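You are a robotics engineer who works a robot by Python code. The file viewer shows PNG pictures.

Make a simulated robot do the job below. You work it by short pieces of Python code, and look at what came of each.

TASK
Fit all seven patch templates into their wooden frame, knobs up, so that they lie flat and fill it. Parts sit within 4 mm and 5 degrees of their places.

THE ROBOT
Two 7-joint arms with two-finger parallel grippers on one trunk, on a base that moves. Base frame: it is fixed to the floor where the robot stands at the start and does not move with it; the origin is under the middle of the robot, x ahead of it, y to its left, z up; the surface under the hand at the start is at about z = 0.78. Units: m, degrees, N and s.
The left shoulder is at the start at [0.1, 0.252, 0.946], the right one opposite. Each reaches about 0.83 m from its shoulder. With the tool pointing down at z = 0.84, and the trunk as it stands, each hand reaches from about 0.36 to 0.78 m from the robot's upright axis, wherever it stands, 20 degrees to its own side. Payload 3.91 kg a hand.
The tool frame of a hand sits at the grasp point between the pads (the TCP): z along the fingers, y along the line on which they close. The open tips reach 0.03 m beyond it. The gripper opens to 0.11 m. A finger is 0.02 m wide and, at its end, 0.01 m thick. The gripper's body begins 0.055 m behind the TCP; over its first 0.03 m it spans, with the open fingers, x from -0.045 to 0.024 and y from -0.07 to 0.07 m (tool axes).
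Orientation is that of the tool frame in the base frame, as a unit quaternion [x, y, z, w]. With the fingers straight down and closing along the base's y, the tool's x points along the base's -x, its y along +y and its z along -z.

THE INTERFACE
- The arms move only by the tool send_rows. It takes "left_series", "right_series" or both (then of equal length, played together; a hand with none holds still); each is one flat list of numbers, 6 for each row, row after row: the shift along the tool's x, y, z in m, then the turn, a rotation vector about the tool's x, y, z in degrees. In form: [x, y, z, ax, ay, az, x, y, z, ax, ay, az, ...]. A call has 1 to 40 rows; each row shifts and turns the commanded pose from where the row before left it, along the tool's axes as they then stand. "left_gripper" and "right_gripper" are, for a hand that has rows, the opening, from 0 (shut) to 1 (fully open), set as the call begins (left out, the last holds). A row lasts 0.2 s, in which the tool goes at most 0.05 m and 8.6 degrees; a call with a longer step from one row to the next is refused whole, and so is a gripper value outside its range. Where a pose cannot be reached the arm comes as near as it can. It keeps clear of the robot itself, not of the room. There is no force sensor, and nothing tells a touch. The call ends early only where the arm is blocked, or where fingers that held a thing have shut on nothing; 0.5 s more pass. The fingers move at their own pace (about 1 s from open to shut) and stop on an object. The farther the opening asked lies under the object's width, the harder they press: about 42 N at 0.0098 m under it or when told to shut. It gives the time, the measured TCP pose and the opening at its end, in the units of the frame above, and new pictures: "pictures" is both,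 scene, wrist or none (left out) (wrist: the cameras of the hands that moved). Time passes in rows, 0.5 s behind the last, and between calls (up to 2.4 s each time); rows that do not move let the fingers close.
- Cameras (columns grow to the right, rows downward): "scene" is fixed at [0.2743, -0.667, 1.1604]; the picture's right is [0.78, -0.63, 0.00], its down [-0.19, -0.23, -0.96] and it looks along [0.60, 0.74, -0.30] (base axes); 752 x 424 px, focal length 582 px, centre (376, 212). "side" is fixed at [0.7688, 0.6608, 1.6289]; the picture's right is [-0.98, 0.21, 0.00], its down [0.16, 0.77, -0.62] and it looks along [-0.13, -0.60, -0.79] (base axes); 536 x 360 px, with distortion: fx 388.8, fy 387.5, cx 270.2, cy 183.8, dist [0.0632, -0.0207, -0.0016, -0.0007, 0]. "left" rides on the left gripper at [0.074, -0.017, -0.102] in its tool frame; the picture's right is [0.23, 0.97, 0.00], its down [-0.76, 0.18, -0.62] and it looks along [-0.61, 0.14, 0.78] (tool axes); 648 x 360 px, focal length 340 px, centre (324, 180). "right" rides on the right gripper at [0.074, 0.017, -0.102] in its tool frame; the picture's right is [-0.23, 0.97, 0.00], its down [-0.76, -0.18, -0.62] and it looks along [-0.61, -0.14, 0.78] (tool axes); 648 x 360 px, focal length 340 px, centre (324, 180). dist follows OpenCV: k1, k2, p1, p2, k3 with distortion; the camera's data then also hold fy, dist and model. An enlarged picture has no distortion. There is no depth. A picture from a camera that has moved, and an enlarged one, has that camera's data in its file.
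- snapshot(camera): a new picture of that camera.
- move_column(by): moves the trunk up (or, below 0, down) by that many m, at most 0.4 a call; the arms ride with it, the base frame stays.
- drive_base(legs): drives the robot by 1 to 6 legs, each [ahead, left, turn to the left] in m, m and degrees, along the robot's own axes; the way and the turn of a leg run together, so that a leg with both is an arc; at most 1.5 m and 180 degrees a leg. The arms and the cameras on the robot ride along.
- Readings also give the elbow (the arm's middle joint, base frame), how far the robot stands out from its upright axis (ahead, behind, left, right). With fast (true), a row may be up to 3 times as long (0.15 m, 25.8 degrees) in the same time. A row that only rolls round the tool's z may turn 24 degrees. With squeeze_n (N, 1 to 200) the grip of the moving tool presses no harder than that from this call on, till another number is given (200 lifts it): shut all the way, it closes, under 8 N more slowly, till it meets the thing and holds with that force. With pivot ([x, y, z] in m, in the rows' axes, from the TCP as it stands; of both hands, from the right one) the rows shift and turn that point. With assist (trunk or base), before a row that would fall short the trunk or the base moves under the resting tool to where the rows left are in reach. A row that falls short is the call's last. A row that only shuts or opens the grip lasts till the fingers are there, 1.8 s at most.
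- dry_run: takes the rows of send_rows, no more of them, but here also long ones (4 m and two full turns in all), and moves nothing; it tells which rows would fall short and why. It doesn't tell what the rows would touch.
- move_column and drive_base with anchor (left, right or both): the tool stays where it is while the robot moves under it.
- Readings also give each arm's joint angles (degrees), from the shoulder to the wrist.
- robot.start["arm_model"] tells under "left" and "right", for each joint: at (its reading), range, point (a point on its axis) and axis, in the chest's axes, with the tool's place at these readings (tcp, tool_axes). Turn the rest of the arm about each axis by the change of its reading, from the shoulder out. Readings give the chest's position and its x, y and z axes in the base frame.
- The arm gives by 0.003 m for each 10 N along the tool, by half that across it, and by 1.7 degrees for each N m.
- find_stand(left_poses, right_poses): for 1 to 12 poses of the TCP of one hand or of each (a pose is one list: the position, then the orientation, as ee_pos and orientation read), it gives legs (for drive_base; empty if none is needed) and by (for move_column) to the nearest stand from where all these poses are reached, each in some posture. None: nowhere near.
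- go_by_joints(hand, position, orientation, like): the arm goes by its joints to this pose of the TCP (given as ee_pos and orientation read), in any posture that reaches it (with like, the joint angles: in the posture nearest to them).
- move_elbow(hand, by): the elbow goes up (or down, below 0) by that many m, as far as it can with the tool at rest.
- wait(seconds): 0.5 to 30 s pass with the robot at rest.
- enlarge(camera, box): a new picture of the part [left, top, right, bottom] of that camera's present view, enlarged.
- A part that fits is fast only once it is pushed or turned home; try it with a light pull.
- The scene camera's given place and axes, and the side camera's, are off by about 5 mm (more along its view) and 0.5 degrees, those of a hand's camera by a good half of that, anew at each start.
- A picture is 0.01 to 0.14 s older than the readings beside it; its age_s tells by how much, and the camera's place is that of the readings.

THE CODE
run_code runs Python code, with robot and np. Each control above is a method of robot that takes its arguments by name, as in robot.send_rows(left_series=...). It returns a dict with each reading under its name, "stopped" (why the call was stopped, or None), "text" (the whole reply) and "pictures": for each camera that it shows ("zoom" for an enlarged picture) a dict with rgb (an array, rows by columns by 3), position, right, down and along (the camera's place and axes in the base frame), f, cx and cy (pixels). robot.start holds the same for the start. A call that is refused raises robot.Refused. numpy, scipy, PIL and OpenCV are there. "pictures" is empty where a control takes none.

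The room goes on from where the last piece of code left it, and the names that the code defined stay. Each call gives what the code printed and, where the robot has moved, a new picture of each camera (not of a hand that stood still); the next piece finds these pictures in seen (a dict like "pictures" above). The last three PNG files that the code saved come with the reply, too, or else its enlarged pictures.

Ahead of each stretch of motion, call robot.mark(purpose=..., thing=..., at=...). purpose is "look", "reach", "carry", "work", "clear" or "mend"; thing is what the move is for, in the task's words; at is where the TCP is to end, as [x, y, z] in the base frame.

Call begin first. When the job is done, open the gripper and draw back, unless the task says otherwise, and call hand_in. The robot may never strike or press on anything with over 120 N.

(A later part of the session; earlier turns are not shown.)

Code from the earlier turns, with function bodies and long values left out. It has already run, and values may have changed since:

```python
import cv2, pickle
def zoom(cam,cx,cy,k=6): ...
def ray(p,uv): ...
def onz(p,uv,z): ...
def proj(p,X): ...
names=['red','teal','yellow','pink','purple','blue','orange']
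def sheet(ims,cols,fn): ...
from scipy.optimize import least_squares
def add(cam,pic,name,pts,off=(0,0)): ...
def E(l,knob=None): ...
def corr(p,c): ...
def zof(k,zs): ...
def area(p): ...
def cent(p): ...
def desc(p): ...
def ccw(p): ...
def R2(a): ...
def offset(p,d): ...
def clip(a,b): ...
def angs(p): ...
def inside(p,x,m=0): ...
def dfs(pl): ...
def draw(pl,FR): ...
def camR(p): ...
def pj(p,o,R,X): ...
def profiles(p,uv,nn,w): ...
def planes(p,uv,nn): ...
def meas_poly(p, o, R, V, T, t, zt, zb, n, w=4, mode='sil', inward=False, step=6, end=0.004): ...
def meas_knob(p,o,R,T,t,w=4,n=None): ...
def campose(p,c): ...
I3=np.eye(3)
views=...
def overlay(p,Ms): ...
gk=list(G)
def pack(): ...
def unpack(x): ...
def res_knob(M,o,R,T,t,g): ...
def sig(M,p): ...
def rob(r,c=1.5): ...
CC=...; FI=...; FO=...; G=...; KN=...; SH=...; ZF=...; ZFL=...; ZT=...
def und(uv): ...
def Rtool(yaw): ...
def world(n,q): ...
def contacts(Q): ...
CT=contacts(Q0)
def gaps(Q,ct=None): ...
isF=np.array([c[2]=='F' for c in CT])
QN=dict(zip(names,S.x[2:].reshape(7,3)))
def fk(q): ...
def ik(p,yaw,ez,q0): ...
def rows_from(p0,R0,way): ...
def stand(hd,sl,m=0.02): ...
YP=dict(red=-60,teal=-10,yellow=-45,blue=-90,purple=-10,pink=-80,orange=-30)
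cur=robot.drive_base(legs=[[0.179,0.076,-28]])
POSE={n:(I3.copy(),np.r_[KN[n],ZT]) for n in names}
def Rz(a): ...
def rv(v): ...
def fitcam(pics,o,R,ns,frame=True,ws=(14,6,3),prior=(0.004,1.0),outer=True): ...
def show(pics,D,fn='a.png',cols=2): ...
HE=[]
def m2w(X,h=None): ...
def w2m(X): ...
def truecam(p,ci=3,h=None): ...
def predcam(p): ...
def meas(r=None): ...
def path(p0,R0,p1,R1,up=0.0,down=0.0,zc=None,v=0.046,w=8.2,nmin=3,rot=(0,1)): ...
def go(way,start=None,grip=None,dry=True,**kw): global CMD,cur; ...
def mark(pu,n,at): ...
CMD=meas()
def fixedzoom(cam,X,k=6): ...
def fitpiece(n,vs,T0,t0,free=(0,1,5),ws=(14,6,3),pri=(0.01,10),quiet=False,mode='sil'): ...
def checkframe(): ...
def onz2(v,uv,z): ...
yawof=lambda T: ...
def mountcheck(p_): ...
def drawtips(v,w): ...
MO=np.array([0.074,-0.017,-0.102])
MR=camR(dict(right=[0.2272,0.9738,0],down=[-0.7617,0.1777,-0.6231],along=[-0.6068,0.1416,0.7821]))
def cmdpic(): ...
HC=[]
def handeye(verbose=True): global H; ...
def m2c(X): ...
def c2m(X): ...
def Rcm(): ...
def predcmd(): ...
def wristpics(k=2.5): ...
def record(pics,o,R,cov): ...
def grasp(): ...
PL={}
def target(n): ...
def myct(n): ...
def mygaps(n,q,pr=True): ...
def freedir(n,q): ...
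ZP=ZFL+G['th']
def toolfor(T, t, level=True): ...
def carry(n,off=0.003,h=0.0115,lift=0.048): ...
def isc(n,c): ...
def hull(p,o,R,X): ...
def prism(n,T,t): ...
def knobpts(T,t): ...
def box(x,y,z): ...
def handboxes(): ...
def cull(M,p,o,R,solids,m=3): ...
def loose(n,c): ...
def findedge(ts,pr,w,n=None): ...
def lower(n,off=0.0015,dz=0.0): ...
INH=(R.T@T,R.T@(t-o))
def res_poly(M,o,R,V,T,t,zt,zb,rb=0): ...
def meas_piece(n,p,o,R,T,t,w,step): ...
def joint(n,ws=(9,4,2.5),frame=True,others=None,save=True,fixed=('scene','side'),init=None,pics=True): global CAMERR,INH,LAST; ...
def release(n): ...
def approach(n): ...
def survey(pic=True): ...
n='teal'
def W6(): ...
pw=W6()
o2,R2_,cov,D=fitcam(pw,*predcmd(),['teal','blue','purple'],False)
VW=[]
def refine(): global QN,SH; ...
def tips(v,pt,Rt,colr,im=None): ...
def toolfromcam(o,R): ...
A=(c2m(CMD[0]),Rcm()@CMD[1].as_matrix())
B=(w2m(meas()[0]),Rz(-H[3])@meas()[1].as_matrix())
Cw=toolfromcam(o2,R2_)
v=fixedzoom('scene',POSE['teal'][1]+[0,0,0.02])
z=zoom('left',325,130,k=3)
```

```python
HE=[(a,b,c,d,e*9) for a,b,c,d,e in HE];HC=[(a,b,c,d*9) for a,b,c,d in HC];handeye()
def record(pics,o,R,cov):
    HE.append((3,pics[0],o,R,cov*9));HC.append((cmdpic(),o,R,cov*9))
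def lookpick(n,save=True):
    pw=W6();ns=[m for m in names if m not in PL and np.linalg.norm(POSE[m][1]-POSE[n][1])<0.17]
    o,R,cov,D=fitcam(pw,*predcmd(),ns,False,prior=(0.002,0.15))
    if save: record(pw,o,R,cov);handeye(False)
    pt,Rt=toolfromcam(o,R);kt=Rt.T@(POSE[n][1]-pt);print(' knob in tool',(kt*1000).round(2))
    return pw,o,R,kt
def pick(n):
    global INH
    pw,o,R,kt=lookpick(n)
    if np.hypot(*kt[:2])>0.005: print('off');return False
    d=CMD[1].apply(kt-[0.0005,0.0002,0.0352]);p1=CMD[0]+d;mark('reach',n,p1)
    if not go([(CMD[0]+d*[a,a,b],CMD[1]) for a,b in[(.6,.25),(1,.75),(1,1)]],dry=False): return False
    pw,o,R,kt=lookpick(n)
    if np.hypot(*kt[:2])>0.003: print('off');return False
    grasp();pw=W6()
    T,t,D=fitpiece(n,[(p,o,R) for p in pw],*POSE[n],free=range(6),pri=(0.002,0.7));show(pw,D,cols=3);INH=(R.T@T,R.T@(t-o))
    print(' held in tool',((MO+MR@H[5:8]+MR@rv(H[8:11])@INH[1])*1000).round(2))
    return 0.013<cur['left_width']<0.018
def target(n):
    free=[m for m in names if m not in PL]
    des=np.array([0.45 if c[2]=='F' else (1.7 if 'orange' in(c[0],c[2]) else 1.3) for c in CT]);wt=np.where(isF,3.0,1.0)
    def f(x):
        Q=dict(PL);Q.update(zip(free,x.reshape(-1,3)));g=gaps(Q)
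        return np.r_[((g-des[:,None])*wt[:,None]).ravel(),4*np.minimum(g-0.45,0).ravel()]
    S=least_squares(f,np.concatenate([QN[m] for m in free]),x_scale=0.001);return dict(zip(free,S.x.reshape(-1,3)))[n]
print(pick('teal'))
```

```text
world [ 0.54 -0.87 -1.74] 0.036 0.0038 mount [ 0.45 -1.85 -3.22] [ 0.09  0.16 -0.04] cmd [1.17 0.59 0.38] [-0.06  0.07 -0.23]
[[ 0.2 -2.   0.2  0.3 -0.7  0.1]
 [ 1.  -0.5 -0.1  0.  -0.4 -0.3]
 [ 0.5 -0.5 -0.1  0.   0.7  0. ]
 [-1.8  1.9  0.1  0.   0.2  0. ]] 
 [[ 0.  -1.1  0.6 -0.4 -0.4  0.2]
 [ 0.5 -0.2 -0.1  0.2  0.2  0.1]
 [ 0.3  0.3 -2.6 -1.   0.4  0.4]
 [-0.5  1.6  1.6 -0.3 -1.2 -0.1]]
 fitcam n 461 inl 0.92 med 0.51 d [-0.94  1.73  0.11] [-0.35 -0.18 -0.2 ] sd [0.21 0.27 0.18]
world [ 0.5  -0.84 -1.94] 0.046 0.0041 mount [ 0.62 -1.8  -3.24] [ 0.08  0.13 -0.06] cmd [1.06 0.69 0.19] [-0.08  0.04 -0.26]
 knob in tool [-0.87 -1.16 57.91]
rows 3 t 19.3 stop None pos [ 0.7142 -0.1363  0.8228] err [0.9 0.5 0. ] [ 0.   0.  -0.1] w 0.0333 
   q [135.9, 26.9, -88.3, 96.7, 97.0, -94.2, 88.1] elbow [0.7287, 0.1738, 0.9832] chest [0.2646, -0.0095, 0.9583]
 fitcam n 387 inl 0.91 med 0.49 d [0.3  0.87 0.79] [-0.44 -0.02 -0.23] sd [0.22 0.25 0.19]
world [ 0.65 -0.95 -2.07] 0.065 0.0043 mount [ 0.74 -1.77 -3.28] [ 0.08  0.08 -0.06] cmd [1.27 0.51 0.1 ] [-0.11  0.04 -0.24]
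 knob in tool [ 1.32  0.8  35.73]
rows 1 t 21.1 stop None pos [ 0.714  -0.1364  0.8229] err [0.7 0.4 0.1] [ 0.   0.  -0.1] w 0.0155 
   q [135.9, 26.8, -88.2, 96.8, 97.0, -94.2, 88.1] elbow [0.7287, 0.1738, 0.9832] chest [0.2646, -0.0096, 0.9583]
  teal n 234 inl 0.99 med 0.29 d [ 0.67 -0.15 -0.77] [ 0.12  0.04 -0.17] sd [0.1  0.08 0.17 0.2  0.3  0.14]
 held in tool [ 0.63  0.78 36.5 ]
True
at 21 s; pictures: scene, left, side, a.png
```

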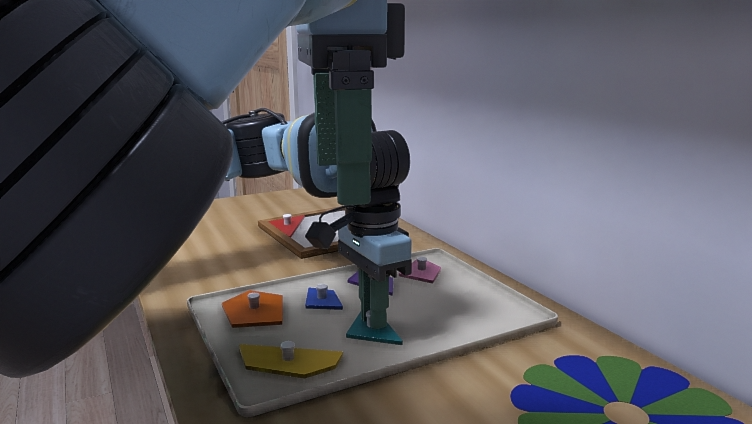

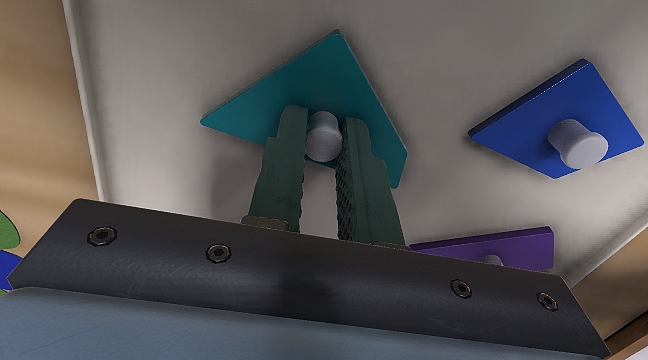

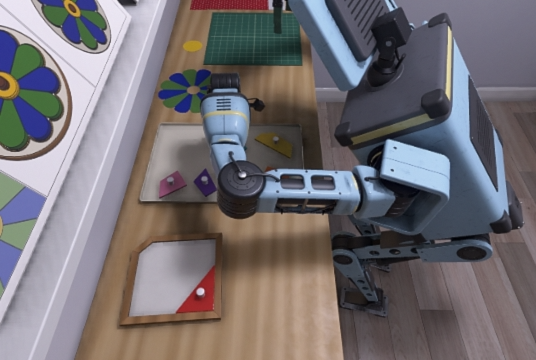

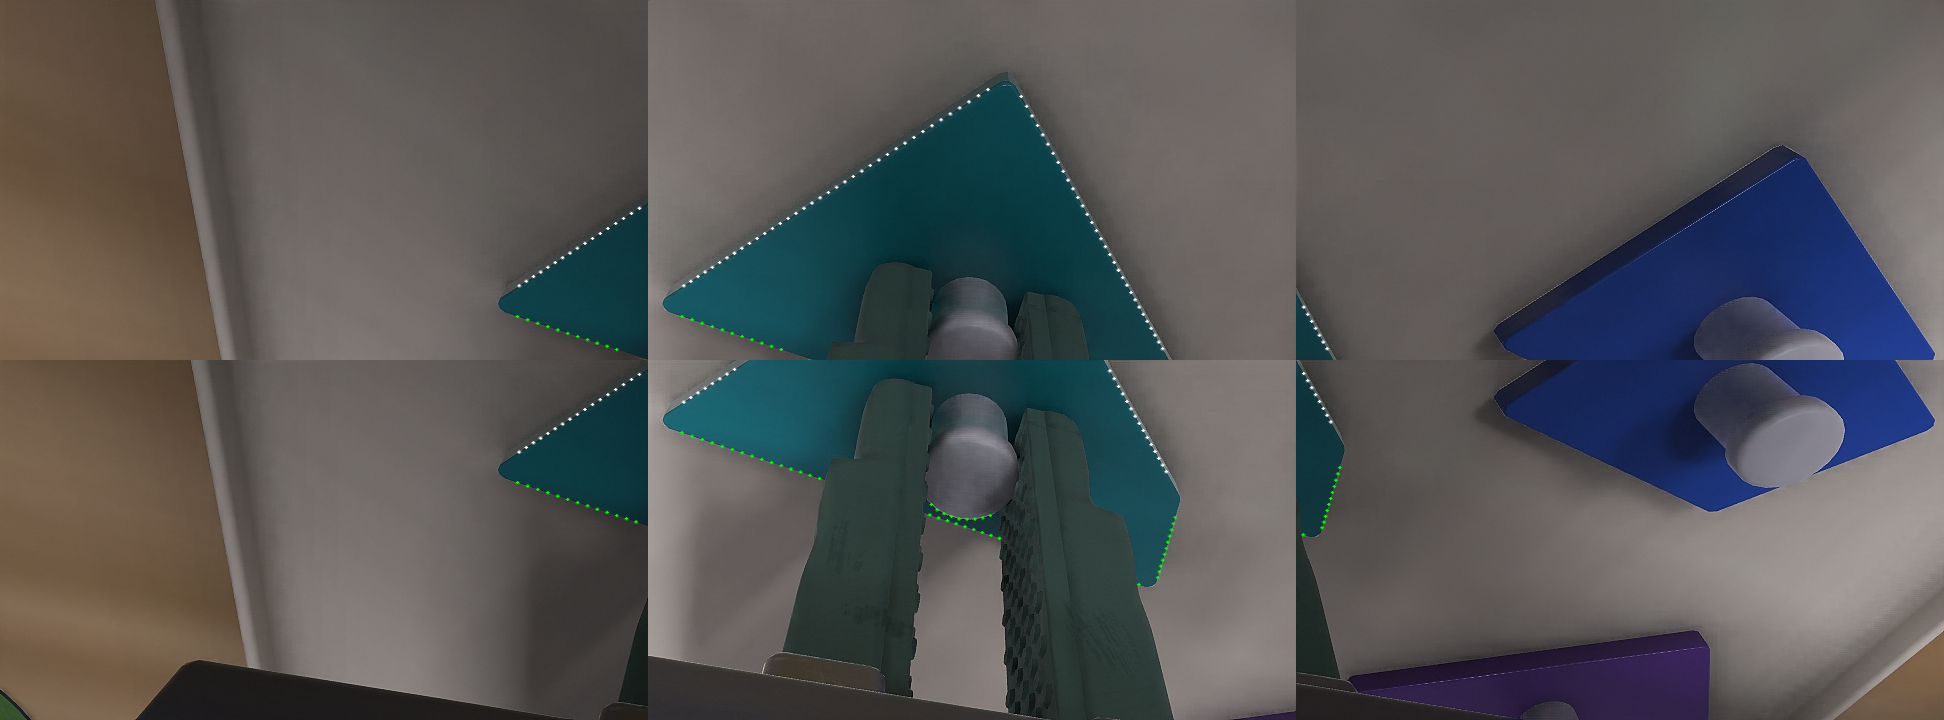

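```python
def meas_piece(n,p,o,R,T,t,w,step):
    V=SH[n];M=meas_poly(p,o,R,V,T,t,0,-G['th'],n,w,mode='both' if w<=4 else 'sil',step=step)
    if not len(M): return M
    ol=T.T@(o-t);i=M[:,0].astype(int);e=np.roll(V,-1,0)-V
    face=((ol[:2]-V)*np.c_[e[:,1],-e[:,0]]).sum(1)/np.linalg.norm(e,axis=1)/np.linalg.norm(ol)
    M[(M[:,2]==0)&(face[i]>0),2]=1.01
    Xl=V[i]+e[i]*M[:,1:2];Xb=np.c_[Xl,np.full(len(M),-G['th'])]@T.T+t;Xt=np.c_[Xl,np.zeros(len(M))]@T.T+t
    nn=M[:,3:5]/np.linalg.norm(M[:,3:5],axis=1)[:,None];wid=abs(((pj(p,o,R,Xb)[0]-pj(p,o,R,Xt)[0])*nn).sum(1))
    keep=((M[:,2]==0)|(wid>max(w+1.5,4)))&~((M[:,2]==1)&(face[i]<0.3)&(w>3))
    sol_=[world(m,PL[m]) for m in PL if m!=n]
    if t[1]>0.1:
      for k in np.where((M[:,2]==1)&(Xb[:,2]<ZF+0.001))[0]:
        for z in np.linspace(Xb[k,2],ZF+0.002,4):
            x=(Xb[k]+(o-Xb[k])*(z-Xb[k,2])/(o[2]-Xb[k,2]))[:2]
            if (inside(FO,x) and not inside(FI,x,0.001)) or any(inside(s,x,-0.001) for s in sol_): keep[k]=False
    return M[keep]
def fitcam(pics,o,R,ns,frame=False,ws=(14,6,4,2.5),prior=(0.004,1.0)):
    o0,R0=o.copy(),R.copy();x=np.zeros(6);HB=handboxes()
    for w in ws:
        o,R=o0+x[:3],rv(x[3:])@R0;D=[]
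        for p in pics:
            for n in ns:
                D.append((p,n,cull(meas_piece(n,p,o,R,*POSE[n],w,8),p,o,R,[knobpts(*POSE[n])])));D.append((p,'k'+n,meas_knob(p,o,R,*POSE[n],min(w,8))))
        D=[d for d in D if len(d[2])]
        def raw(x):
            o,R=o0+x[:3],rv(x[3:])@R0
            return np.concatenate([res_knob(M,o,R,*POSE[n[1:]],G)/sig(M,p) if n[0]=='k' else res_poly(M,o,R,SH[n],*POSE[n],0,-G['th'],G['rb'])/sig(M,p)/(1+M[:,2]) for p,n,M in D])
        S=least_squares(lambda x:np.r_[rob(raw(x),max(1.5,w-2))*0.4,x[:3]/prior[0],x[3:]/np.radians(prior[1])],x,x_scale=0.001);x=S.x
    r=raw(x);cov=np.linalg.inv(S.jac.T@S.jac);lev=np.concatenate([np.where(M[:,0]<0,-1,M[:,2]) for p,n,M in D])
    print(' fitcam n',len(r),'inl',round(np.mean(abs(r)<2),2),'med',round(np.median(abs(r)),2),'d',(x[:3]*1000).round(2),np.degrees(x[3:]).round(2),{float(l):round(float(np.median(r[lev==l])),2) for l in np.unique(lev)})
    return o0+x[:3],rv(x[3:])@R0,cov,D
def fitpiece(n,vs,T0,t0,free=(0,1,5),ws=(12,6,4,2.5),pri=(0.01,10)):
    x=np.zeros(len(free));free=list(free)
    def ps(x):
        y=np.zeros(6);y[free]=x;return rv(y[3:])@T0,t0+y[:3]
    sc=(np.array([pri[0]]*3+[np.radians(pri[1])]*3) if len(pri)==2 else np.array(pri))[free]
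    for w in ws:
        T,t=ps(x);D=[]
        for p,o,R in vs: D+=[(p,n,cull(meas_piece(n,p,o,R,T,t,w,6),p,o,R,[knobpts(T,t)]),o,R),(p,'k',meas_knob(p,o,R,T,t,min(w,6)),o,R)]
        D=[d for d in D if len(d[2])]
        def raw(x):
            T,t=ps(x)
            return np.concatenate([res_knob(M,o,R,T,t,G)/sig(M,p) if k=='k' else res_poly(M,o,R,SH[n],T,t,0,-G['th'],G['rb'])/sig(M,p)/(1+M[:,2]) for p,k,M,o,R in D])
        S=least_squares(lambda x:np.r_[rob(raw(x),max(1.5,w-2))*0.4,x/sc],x,x_scale=0.001);x=S.x
    r=raw(x);T,t=ps(x);y=np.zeros(6);y[free]=x
    print(' ',n,'n',len(r),'inl',round(np.mean(abs(r)<2),2),'med',round(np.median(abs(r)),2),'d',(y[:3]*1000).round(2),np.degrees(y[3:]).round(2))
    return T,t,D
del HE[-3:];del HC[-3:];handeye(False)
pw=W6();o,R,cov,D=fitcam(pw,*predcmd(),['blue','purple'],prior=(0.002,0.3))
GP=[.002,.002,.0003,.005,.005,.02]
T,t,D=fitpiece('teal',[(p,o,R) for p in pw],*POSE['teal'],free=range(6),pri=GP)
T,t,D=fitpiece('teal',[(p,o,R) for p in pw]+[fixedzoom('scene',POSE['teal'][1])],*POSE['teal']);POSE['teal']=(T,t)
o,R,cov,D=fitcam(pw,*predcmd(),['teal','blue','purple'],prior=(0.002,0.3));show(pw,D,cols=3)
record(pw,o,R,cov);handeye();INH=(R.T@T,R.T@(t-o))
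```

```text
world [ 0.58 -1.01 -1.42] -0.023 0.0034 mount [-0.09 -2.   -3.2 ] [0.09 0.2  0.03] cmd [1.4  0.17 0.61] [-0.    0.1  -0.13]
 fitcam n 253 inl 1.0 med 0.5 d [-0.04  1.51  0.  ] [-0.27 -0.21 -0.02] {-1.0: 0.02, 0.0: 0.09, 1.0: -0.52, 1.01: 0.76}
  teal n 188 inl 0.97 med 0.34 d [-0.67 -0.68  0.75] [ 0.07 -0.07  0.11]
  teal n 323 inl 0.95 med 0.83 d [-0.31 -0.61  0.  ] [0.   0.   0.25]
 fitcam n 434 inl 0.98 med 0.52 d [ 0.37  0.96 -0.53] [-0.08 -0.18  0.1 ] {-1.0: 0.3, 0.0: 0.15, 1.0: -0.31, 1.01: 0.66}
world [ 0.78 -1.11 -1.89] 0.031 0.0045 mount [ 0.07 -1.93 -2.97] [ 0.09  0.23 -0.03] cmd [1.73 0.15 0.32] [-0.01  0.07 -0.12]
[[-0.2 -1.5  1.1  0.4 -0.1 -0.2]
 [ 0.7 -0.3  0.   0.1 -0.3 -0.8]
 [ 0.2 -0.3 -0.1  0.1  0.8 -0.4]
 [ 0.1  0.5 -0.9 -0.2 -0.6  0.7]] 
 [[ 0.2 -1.2  0.6 -0.6 -0.8  0.2]
 [ 0.5 -0.3  0.2  0.1  0.1 -0.1]
 [ 0.2  0.1 -2.3 -1.1  0.3  0.3]
 [-0.4  0.7  0.1  1.4  0.   0.9]]
at 21 s; pictures: a.png
```

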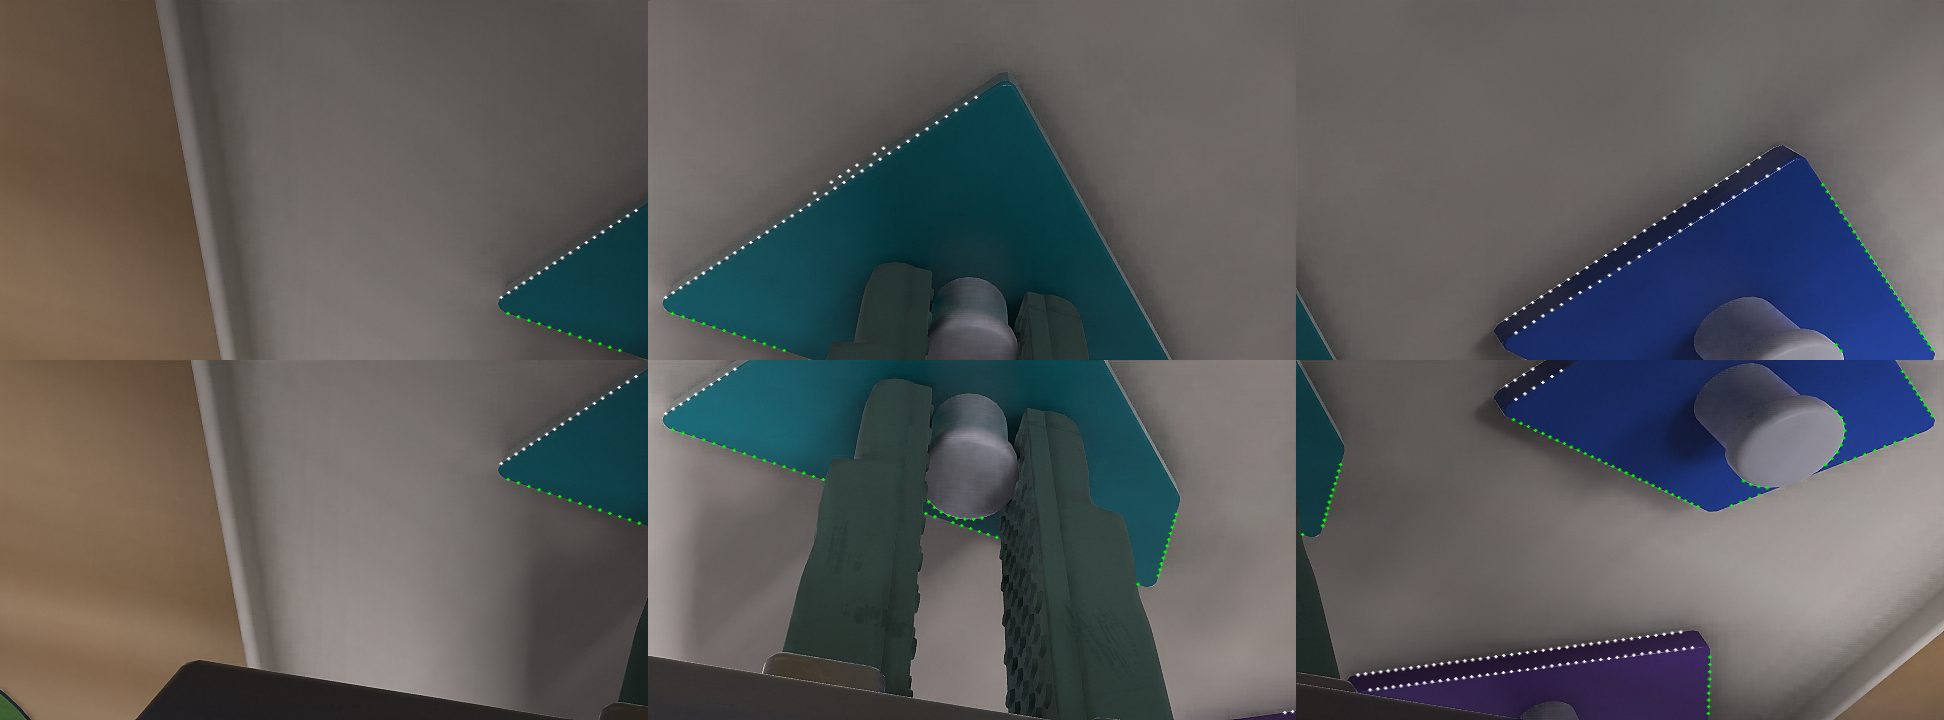

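```python
import inspect
_rp=res_poly
def res_poly(M,o,R,V,T,t,zt,zb,rb=0):
    N=M[:,3:6]@R.T@T;ol=T.T@(o-t);i=M[:,0].astype(int);Vi=offset(V,-rb) if rb else V;j=(i+1)%len(V);lev=M[:,2]
    k=np.where(lev==0,1,np.where(lev==1,0,0.3))[:,None];s=M[:,1:2]
    X=np.c_[(1-k)*(V[i]+(V[j]-V[i])*s)+k*(Vi[i]+(Vi[j]-Vi[i])*s),np.where(lev==1,zb,zt-rb*k[:,0])]
    return (((ol-X)*N).sum(1)-rb*(lev==0)-0.00012*(lev>1))/((X-ol)@(T.T@R[:,2]))
def meas_piece(n,p,o,R,T,t,w,step):
    V=SH[n];M=meas_poly(p,o,R,V,T,t,0,-G['th'],n,w,mode='both' if w<=4 else 'sil',step=step)
    if not len(M): return M
    ol=T.T@(o-t);i=M[:,0].astype(int);e=np.roll(V,-1,0)-V
    face=((ol[:2]-V)*np.c_[e[:,1],-e[:,0]]).sum(1)/np.linalg.norm(e,axis=1)/np.linalg.norm(ol)
    M[(M[:,2]==0)&(face[i]>0),2]=1.01
    Xl=V[i]+e[i]*M[:,1:2];Xb=np.c_[Xl,np.full(len(M),-G['th'])]@T.T+t;Xt=np.c_[Xl,np.zeros(len(M))]@T.T+t
    nn=M[:,3:5]/np.linalg.norm(M[:,3:5],axis=1)[:,None];wid=abs(((pj(p,o,R,Xb)[0]-pj(p,o,R,Xt)[0])*nn).sum(1))
    keep=((M[:,2]==0)|(wid>max(w+1.5,4))|((M[:,2]>1)&(face[i]<0.12)))&~((M[:,2]==1)&(face[i]<0.3)&(w>3))
    sol_=[world(m,PL[m]) for m in PL if m!=n]
    if t[1]>0.1:
      for k in np.where((M[:,2]==1)&(Xb[:,2]<ZF+0.001))[0]:
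        for z in np.linspace(Xb[k,2],ZF+0.002,4):
            x=(Xb[k]+(o-Xb[k])*(z-Xb[k,2])/(o[2]-Xb[k,2]))[:2]
            if (inside(FO,x) and not inside(FI,x,0.001)) or any(inside(s,x,-0.001) for s in sol_): keep[k]=False
    return M[keep]
if carry('teal'): joint('teal',ws=(12,7,4,2.5))
```

```text
gaps [('red', 1.08, 1.06), ('F', 0.5, 0.52), ('F', 0.45, 0.48)]
 free [0.9511 0.309  0.    ] 0.44
rows 12 t 24.1 stop None pos [0.8334 0.1897 0.8379] err [-0.1  0.7 -0.3] [ 0.27 -0.26 -0.2 ] w 0.0155 
   q [138.7, 74.4, -88.0, 103.7, 95.2, -100.6, 94.2] elbow [0.6464, 0.4263, 0.9699] chest [0.2645, -0.0095, 0.9585]
  {'h': (169, 0.3), 'FI': (247, 0.4), 'FO': (254, 0.6), 'red': (53, 1.4), 'h@3476': (163, 0.3), 'k@3476': (5, 0.4), 'h@2310': (12, 0.1)}
  cam d [-0.94 -0.14 -0.3 ] [-0.15 -0.31  0.01] in-hand d [-0.1   0.13 -0.01] [ 0.53 -0.21  0.11]
  piece [0.8329 0.1876 0.8048] yaw 46.84 tilt [-0.37 -0.32] above seat 11.26
world [ 0.83 -1.04 -2.03] 0.015 0.0048 mount [ 0.13 -2.   -3.13] [ 0.09  0.19 -0.03] cmd [1.77 0.16 0.17] [-0.01  0.04 -0.12]
  gaps [('red', 2.46, 2.39), ('F', 2.86, 3.02), ('F', 1.32, 1.49)]
at 24 s; pictures: scene, left, side, a.png, b.png
```

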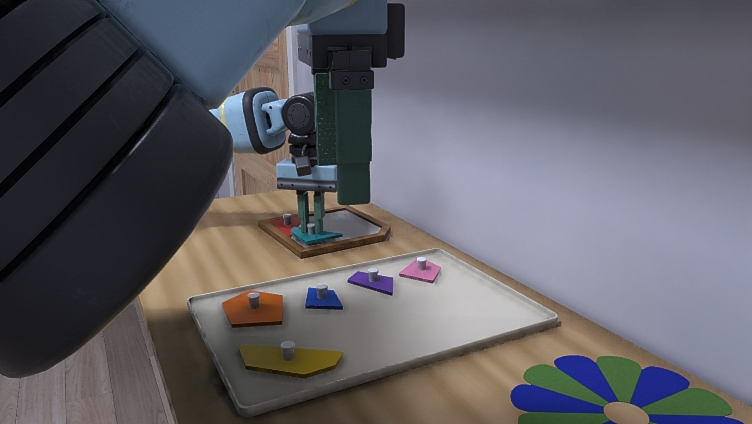

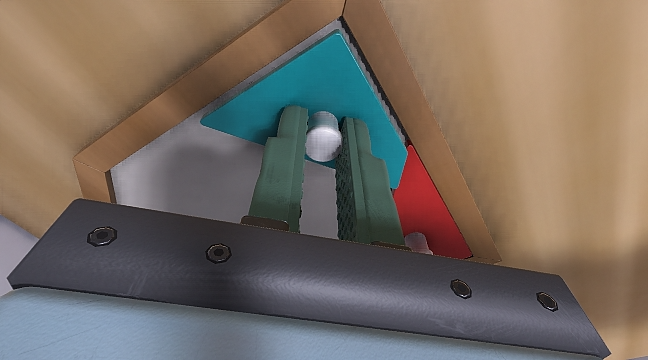

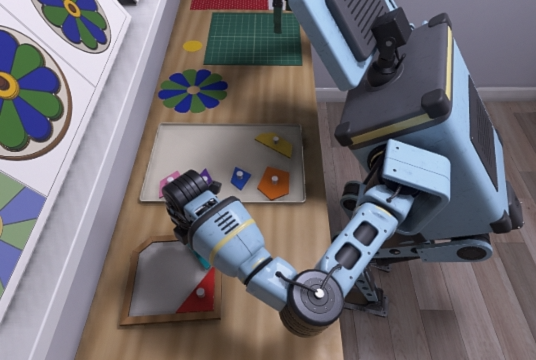

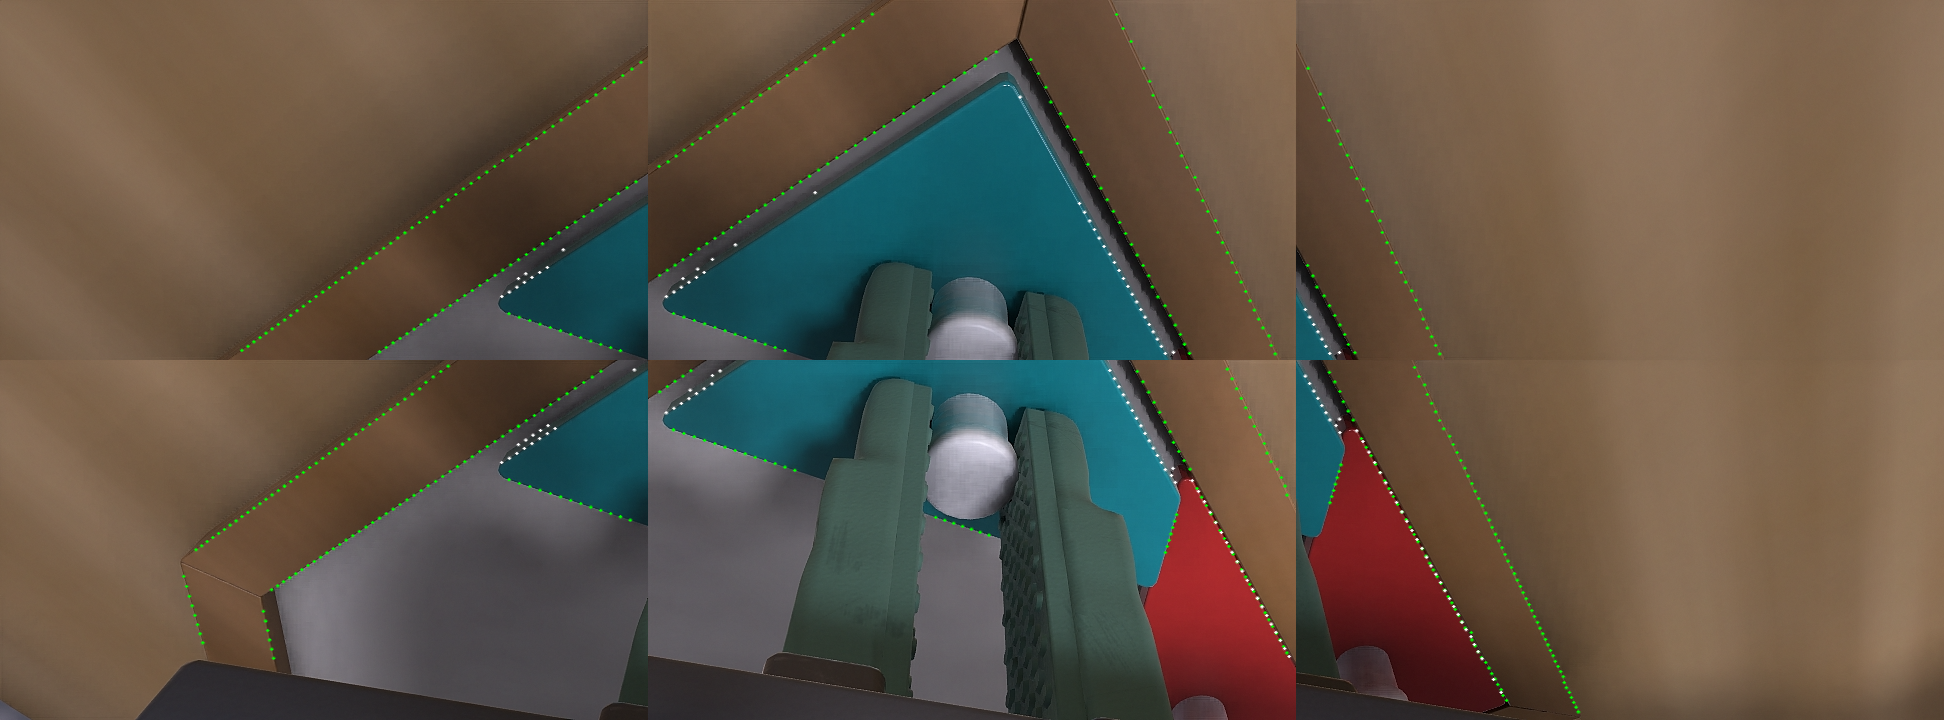

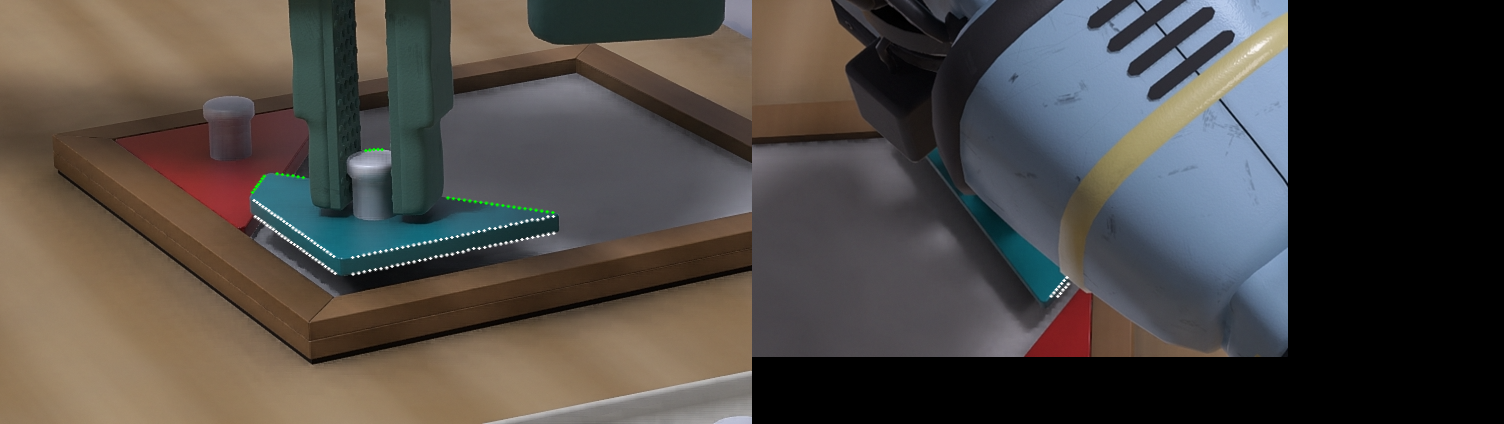

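```python
if lower('teal',off=0.002,dz=0.0001): joint('teal',ws=(6,4,2.5),init=CAMERR,save=False)
```

```text
correction [ -2.54  -0.57 -11.22] -0.11
rows 5 t 25.3 stop None pos [0.8309 0.1885 0.8265] err [-0.1  0.  -0.4] [ 0.27 -0.26 -0.09] w 0.0155 
   q [137.5, 74.9, -88.3, 104.7, 94.6, -99.2, 94.5] elbow [0.6459, 0.4299, 0.9642] chest [0.2646, -0.0095, 0.9585]
  {'h': (206, 0.4), 'FI': (104, 0.6), 'FO': (229, 0.5), 'red': (47, 2.4), 'h@3478': (85, 0.5), 'k@3478': (5, 0.9), 'h@2313': (6, 0.2)}
  cam d [-0.16 -0.33  0.3 ] [-0.06 -0.18  0.19] in-hand d [-0.06  0.07 -0.1 ] [ 0.07 -0.21  0.07]
  piece [0.8305 0.1871 0.7941] yaw 46.98 tilt [-0.51 -0.46] above seat 0.61
  gaps [('red', 1.07, 0.94), ('F', 0.45, 0.76), ('F', 0.39, 0.75)]
at 25 s; pictures: scene, left, side, a.png, b.png
```

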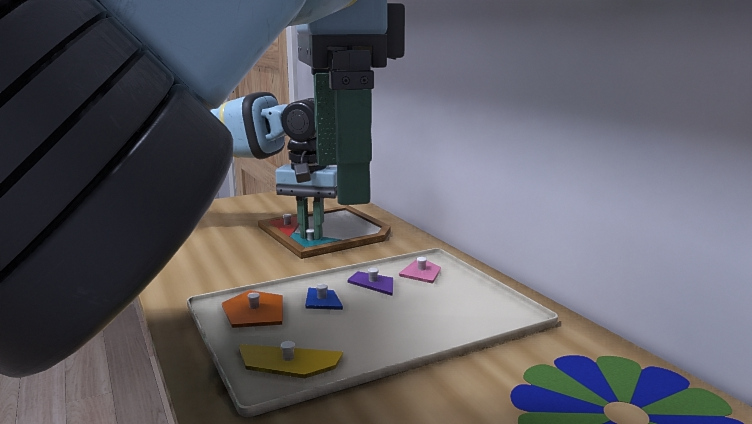

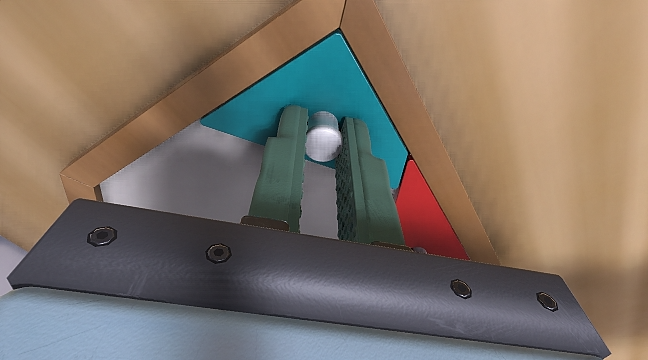

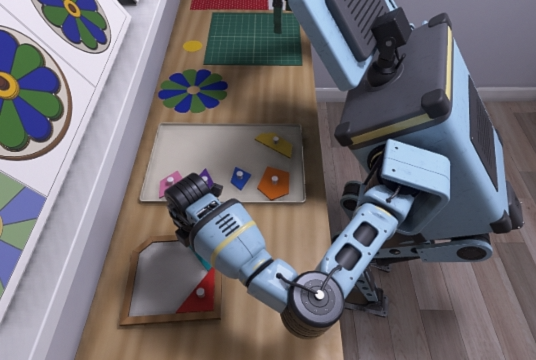

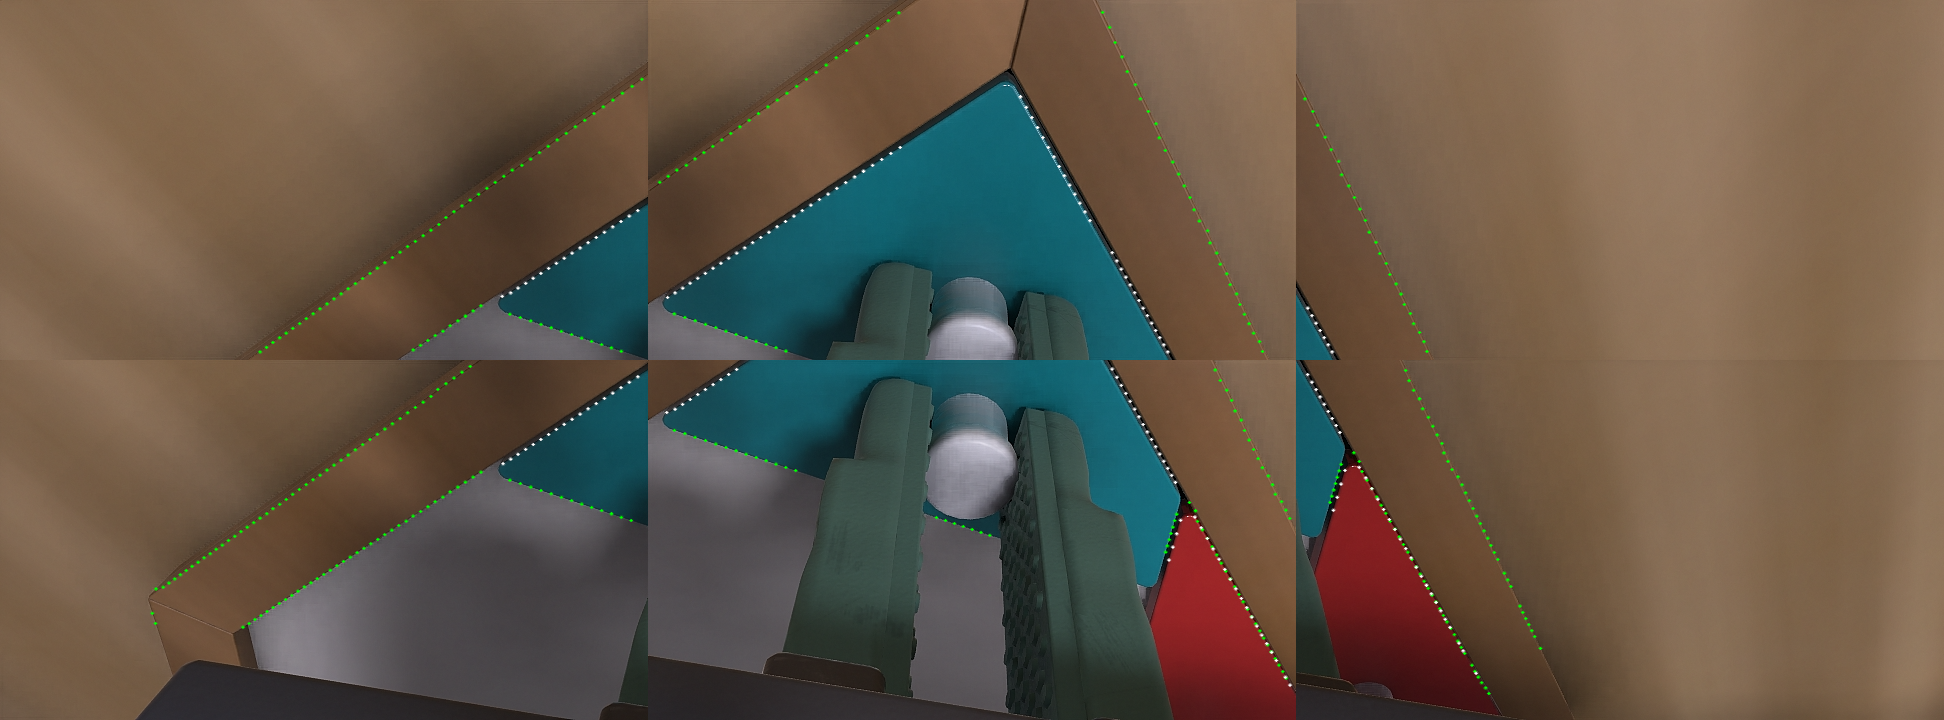

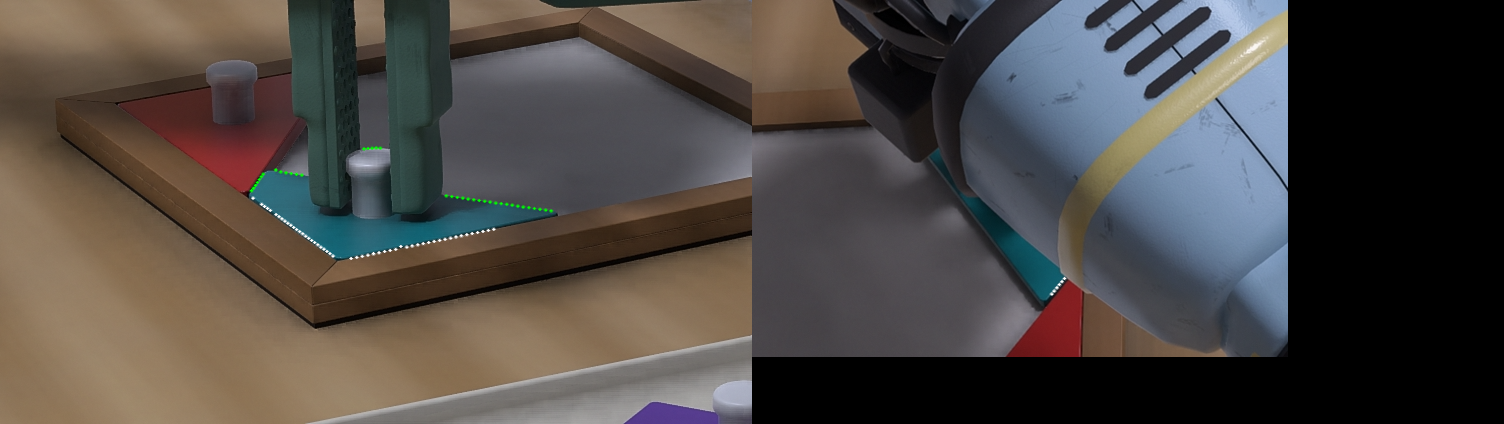

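```python
release('teal') and approach('yellow')
checkframe();survey()
n='yellow';fitpiece(n,[fixedzoom(c,POSE[n][1]) for c in('scene','side')],*POSE[n]);
```

```text
rows 1 t 25.9 stop None pos [0.8309 0.1886 0.8265] err [-0.1  0.1 -0.4] [ 0.05  0.03 -0.09] w 0.0325 
   q [137.4, 74.9, -88.3, 104.5, 94.8, -99.2, 94.4] elbow [0.6459, 0.4299, 0.9642] chest [0.2645, -0.0095, 0.9585]
rows 14 t 29.2 stop None pos [ 0.5834 -0.133   0.8449] err [ 0.2  1.3 -0.4] [ 0.04  0.11 -0.28] w 0.0325 
   q [138.8, 21.4, -84.5, 114.6, 102.5, -94.3, 76.8] elbow [0.72, 0.1413, 1.0057] chest [0.2645, -0.0096, 0.9581]
  frame n 839 inl 0.86 shift [0.03 0.01] -0.04
red [('p', 62, 0.1), ('k', 19, 0.1)] moved [ 0.03 -0.01 -0.02] 0.05 z 0.3 off nominal [-0.43 -0.28  0.02]
teal [('p', 38, 0.8), ('k', 19, 1.2), ('p', 21, 0.4), ('k', 5, 2.0)] moved [0.37 0.01 0.29] -1.41 z 0.29 off nominal [-0.11 -0.43 -1.14]
red  gaps [('teal', 1.59, 2.07), ('F', 1.35, 1.37), ('F', 0.63, 0.67)]
teal  gaps [('red', 1.59, 2.07), ('F', 1.69, 0.36), ('F', 1.13, -0.39)]
  yellow n 313 inl 0.99 med 0.48 d [-0.15 -0.05  0.  ] [0.   0.   0.05]
at 29 s; pictures: scene, left, side, c.png
```

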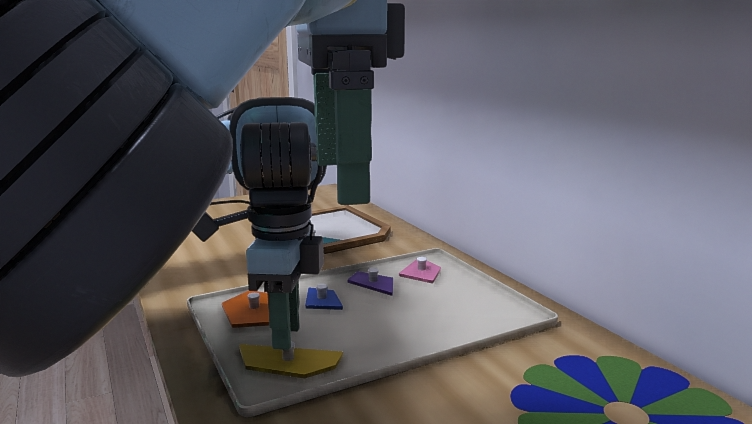

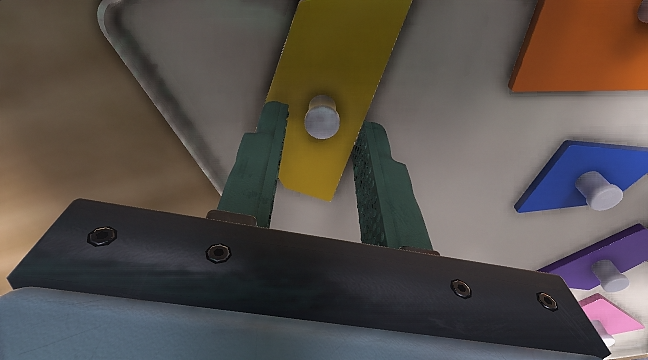

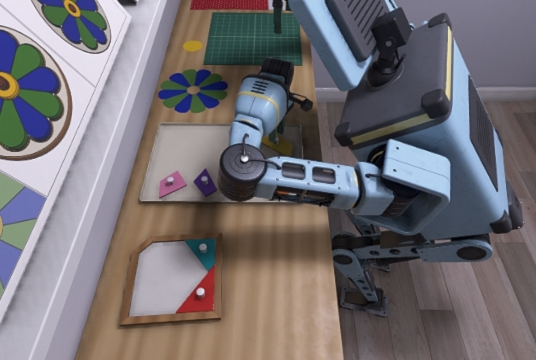

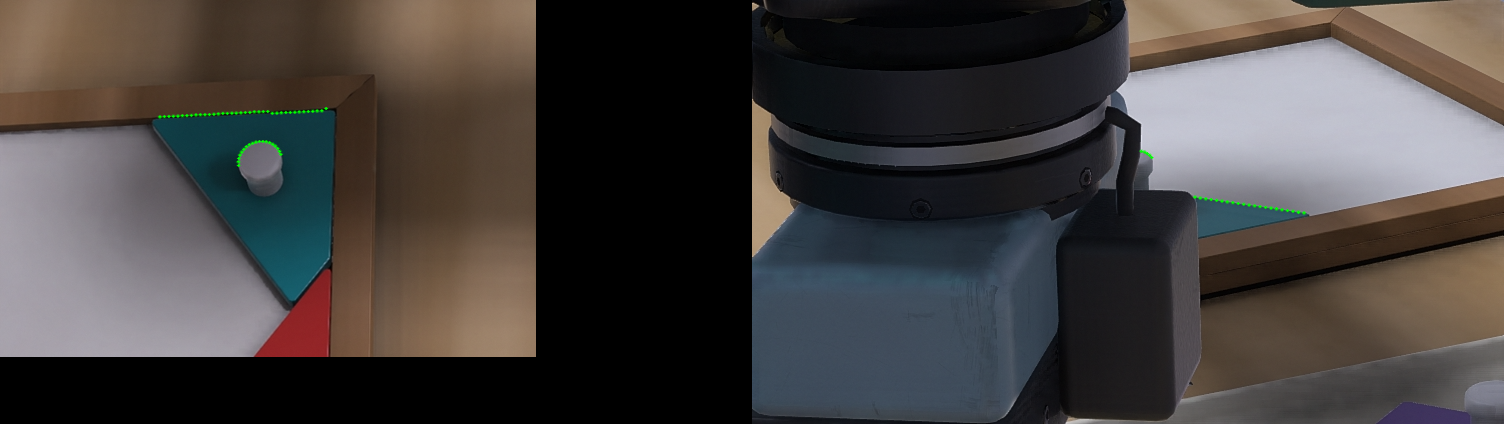

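```python
ZP=ZFL+G['th']+0.0003
def freeM(m,M):
    keep=np.ones(len(M),bool);W=world(m,PL[m]);i=M[:,0].astype(int);e=np.roll(W,-1,0)-W;no=np.c_[e[:,1],-e[:,0]]/np.linalg.norm(e,axis=1)[:,None]
    X=W[i]+e[i]*M[:,1:2]+no[i]*0.004;oth=[world(a,PL[a]) for a in PL if a!=m]
    return M[np.array([inside(FI,x) and not any(inside(s,x,-0.002) for s in oth) for x in X],bool)]
def survey(pic=True):
    ims=[]
    for m in list(PL):
        vs=[fixedzoom(c,POSE[m][1]) for c in('side','scene')];T0,t0=POSE[m];t0=np.r_[t0[:2],ZP];x=np.zeros(4)
        for w in(4,3,2.5):
            T,t=Rz(x[3])@T0,t0+x[:3];D=[];kn=[knobpts(*POSE[a]) for a in PL]
            for p,o,R in vs: D+=[(p,'p',freeM(m,cull(meas_piece(m,p,o,R,T,t,w,4),p,o,R,kn)),o,R),(p,'k',meas_knob(p,o,R,T,t,w+1),o,R)]
            D=[d for d in D if len(d[2])]
            if not D: break
            def raw(x):
                T,t=Rz(x[3])@T0,t0+x[:3]
                return [res_knob(M,o,R,T,t,G)/sig(M,p) if k=='k' else res_poly(M,o,R,SH[m],T,t,0,-G['th'],G['rb'])/sig(M,p)/(1+M[:,2]) for p,k,M,o,R in D]
            x=least_squares(lambda x:np.r_[rob(np.concatenate(raw(x)),max(1.5,w-2))*.4,x[:2]/0.001,x[2]/0.0002,x[3]/0.006],x,x_scale=0.001).x
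        if not D: print(m,'not seen');continue
        T,t=Rz(x[3])@T0,t0+x[:3];POSE[m]=(T,t);PL[m]=np.r_[t[:2],np.radians(yawof(T))]
        print(m,[(d[1],len(r),round(float(np.median(abs(r))),1)) for d,r in zip(D,raw(x))],'moved',(x[:3]*1000).round(2),round(np.degrees(x[3]),2),'off nominal',((PL[m]-QN[m])*[1000,1000,57.3]).round(2))
        ims=[overlay(v[0],[d[2] for d in D if d[0] is v[0]]) for v in vs]
    for m in PL: print(m,end='');mygaps(m,PL[m])
    if pic: sheet(ims,2,'c.png')
T,t=LAST;PL['teal']=np.r_[t[:2],np.radians(yawof(T))];POSE['teal']=(Rz(PL['teal'][2]),np.r_[t[:2],ZP])
survey()
def pick(n):
    global INH
    pw,o,R,kt=lookpick(n)
    if np.hypot(*kt[:2])>0.005: print('off');return False
    d=CMD[1].apply(kt-[0.0005,0.0004,0.0352]);p1=CMD[0]+d;mark('reach',n,p1)
    if not go([(CMD[0]+d*[a,a,b],CMD[1]) for a,b in[(.6,.25),(1,.75),(1,1)]],dry=False): return False
    pw,o,R,kt=lookpick(n)
    if np.hypot(*kt[:2])>0.003: print('off');return False
    grasp();pw=W6()
    T,t,D=fitpiece(n,[(p,o,R) for p in pw],*POSE[n],free=range(6),pri=GP);show(pw,D,cols=3);INH=(R.T@T,R.T@(t-o))
    print(' held in tool',((MO+MR@H[5:8]+MR@rv(H[8:11])@INH[1])*1000).round(2))
    return 0.013<cur['left_width']<0.018
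print(pick('yellow'))
```

```text
red [('p', 57, 0.1), ('k', 19, 0.1)] moved [-0.   -0.01 -0.  ] -0.02 off nominal [-0.43 -0.29  0.  ]
teal [('k', 19, 0.3), ('p', 20, 0.2), ('k', 7, 0.8)] moved [ 0.39  0.21 -0.24] -0.13 off nominal [-0.08 -0.23  0.14]
red  gaps [('teal', 1.15, 1.1), ('F', 1.38, 1.38), ('F', 0.64, 0.65)]
teal  gaps [('red', 1.15, 1.1), ('F', 0.89, 1.05), ('F', 0.72, 0.9)]
 fitcam n 402 inl 0.96 med 0.39 d [-0.52  0.75  0.15] [-0.09  0.02 -0.07] {-1.0: 0.07, 0.0: -0.06, 1.0: -0.34, 1.01: 0.75}
world [ 0.61 -1.19 -2.13] 0.047 0.005 mount [ 0.29 -2.03 -3.15] [ 0.08  0.19 -0.06] cmd [ 1.5  -0.02  0.15] [-0.02  0.03 -0.13]
 knob in tool [-0.28  0.22 57.42]
rows 3 t 30.1 stop None pos [ 0.5824 -0.1342  0.8222] err [-1.3  0.8 -0.8] [-0.06  0.15 -0.03] w 0.0325 
   q [136.6, 21.5, -86.1, 115.3, 99.7, -92.8, 77.1] elbow [0.7227, 0.1402, 0.9922] chest [0.2646, -0.0096, 0.9581]
 fitcam n 315 inl 0.99 med 0.4 d [-0.01  0.17 -0.03] [-0.1   0.03  0.06] {-1.0: 0.12, 0.0: -0.04, 1.0: -0.34, 1.01: 0.75}
world [ 0.55 -1.17 -2.18] 0.041 0.0052 mount [ 0.31 -2.04 -3.16] [ 0.07  0.18 -0.07] cmd [1.42 0.   0.09] [-0.03  0.03 -0.13]
 knob in tool [ 0.89  0.1  35.14]
rows 1 t 31.5 stop None pos [ 0.5823 -0.1342  0.8219] err [-1.4  0.8 -1.1] [-0.06  0.15 -0.03] w 0.0155 
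   q [136.6, 21.5, -86.1, 115.4, 99.7, -92.8, 77.2] elbow [0.7227, 0.1402, 0.9922] chest [0.2646, -0.0096, 0.9581]
  yellow n 167 inl 0.98 med 0.42 d [-0.23 -0.17  0.34] [ 0.22 -0.1  -0.02]
 held in tool [ 0.94 -0.18 34.8 ]
True
at 32 s; pictures: scene, left, side, c.png, a.png
```

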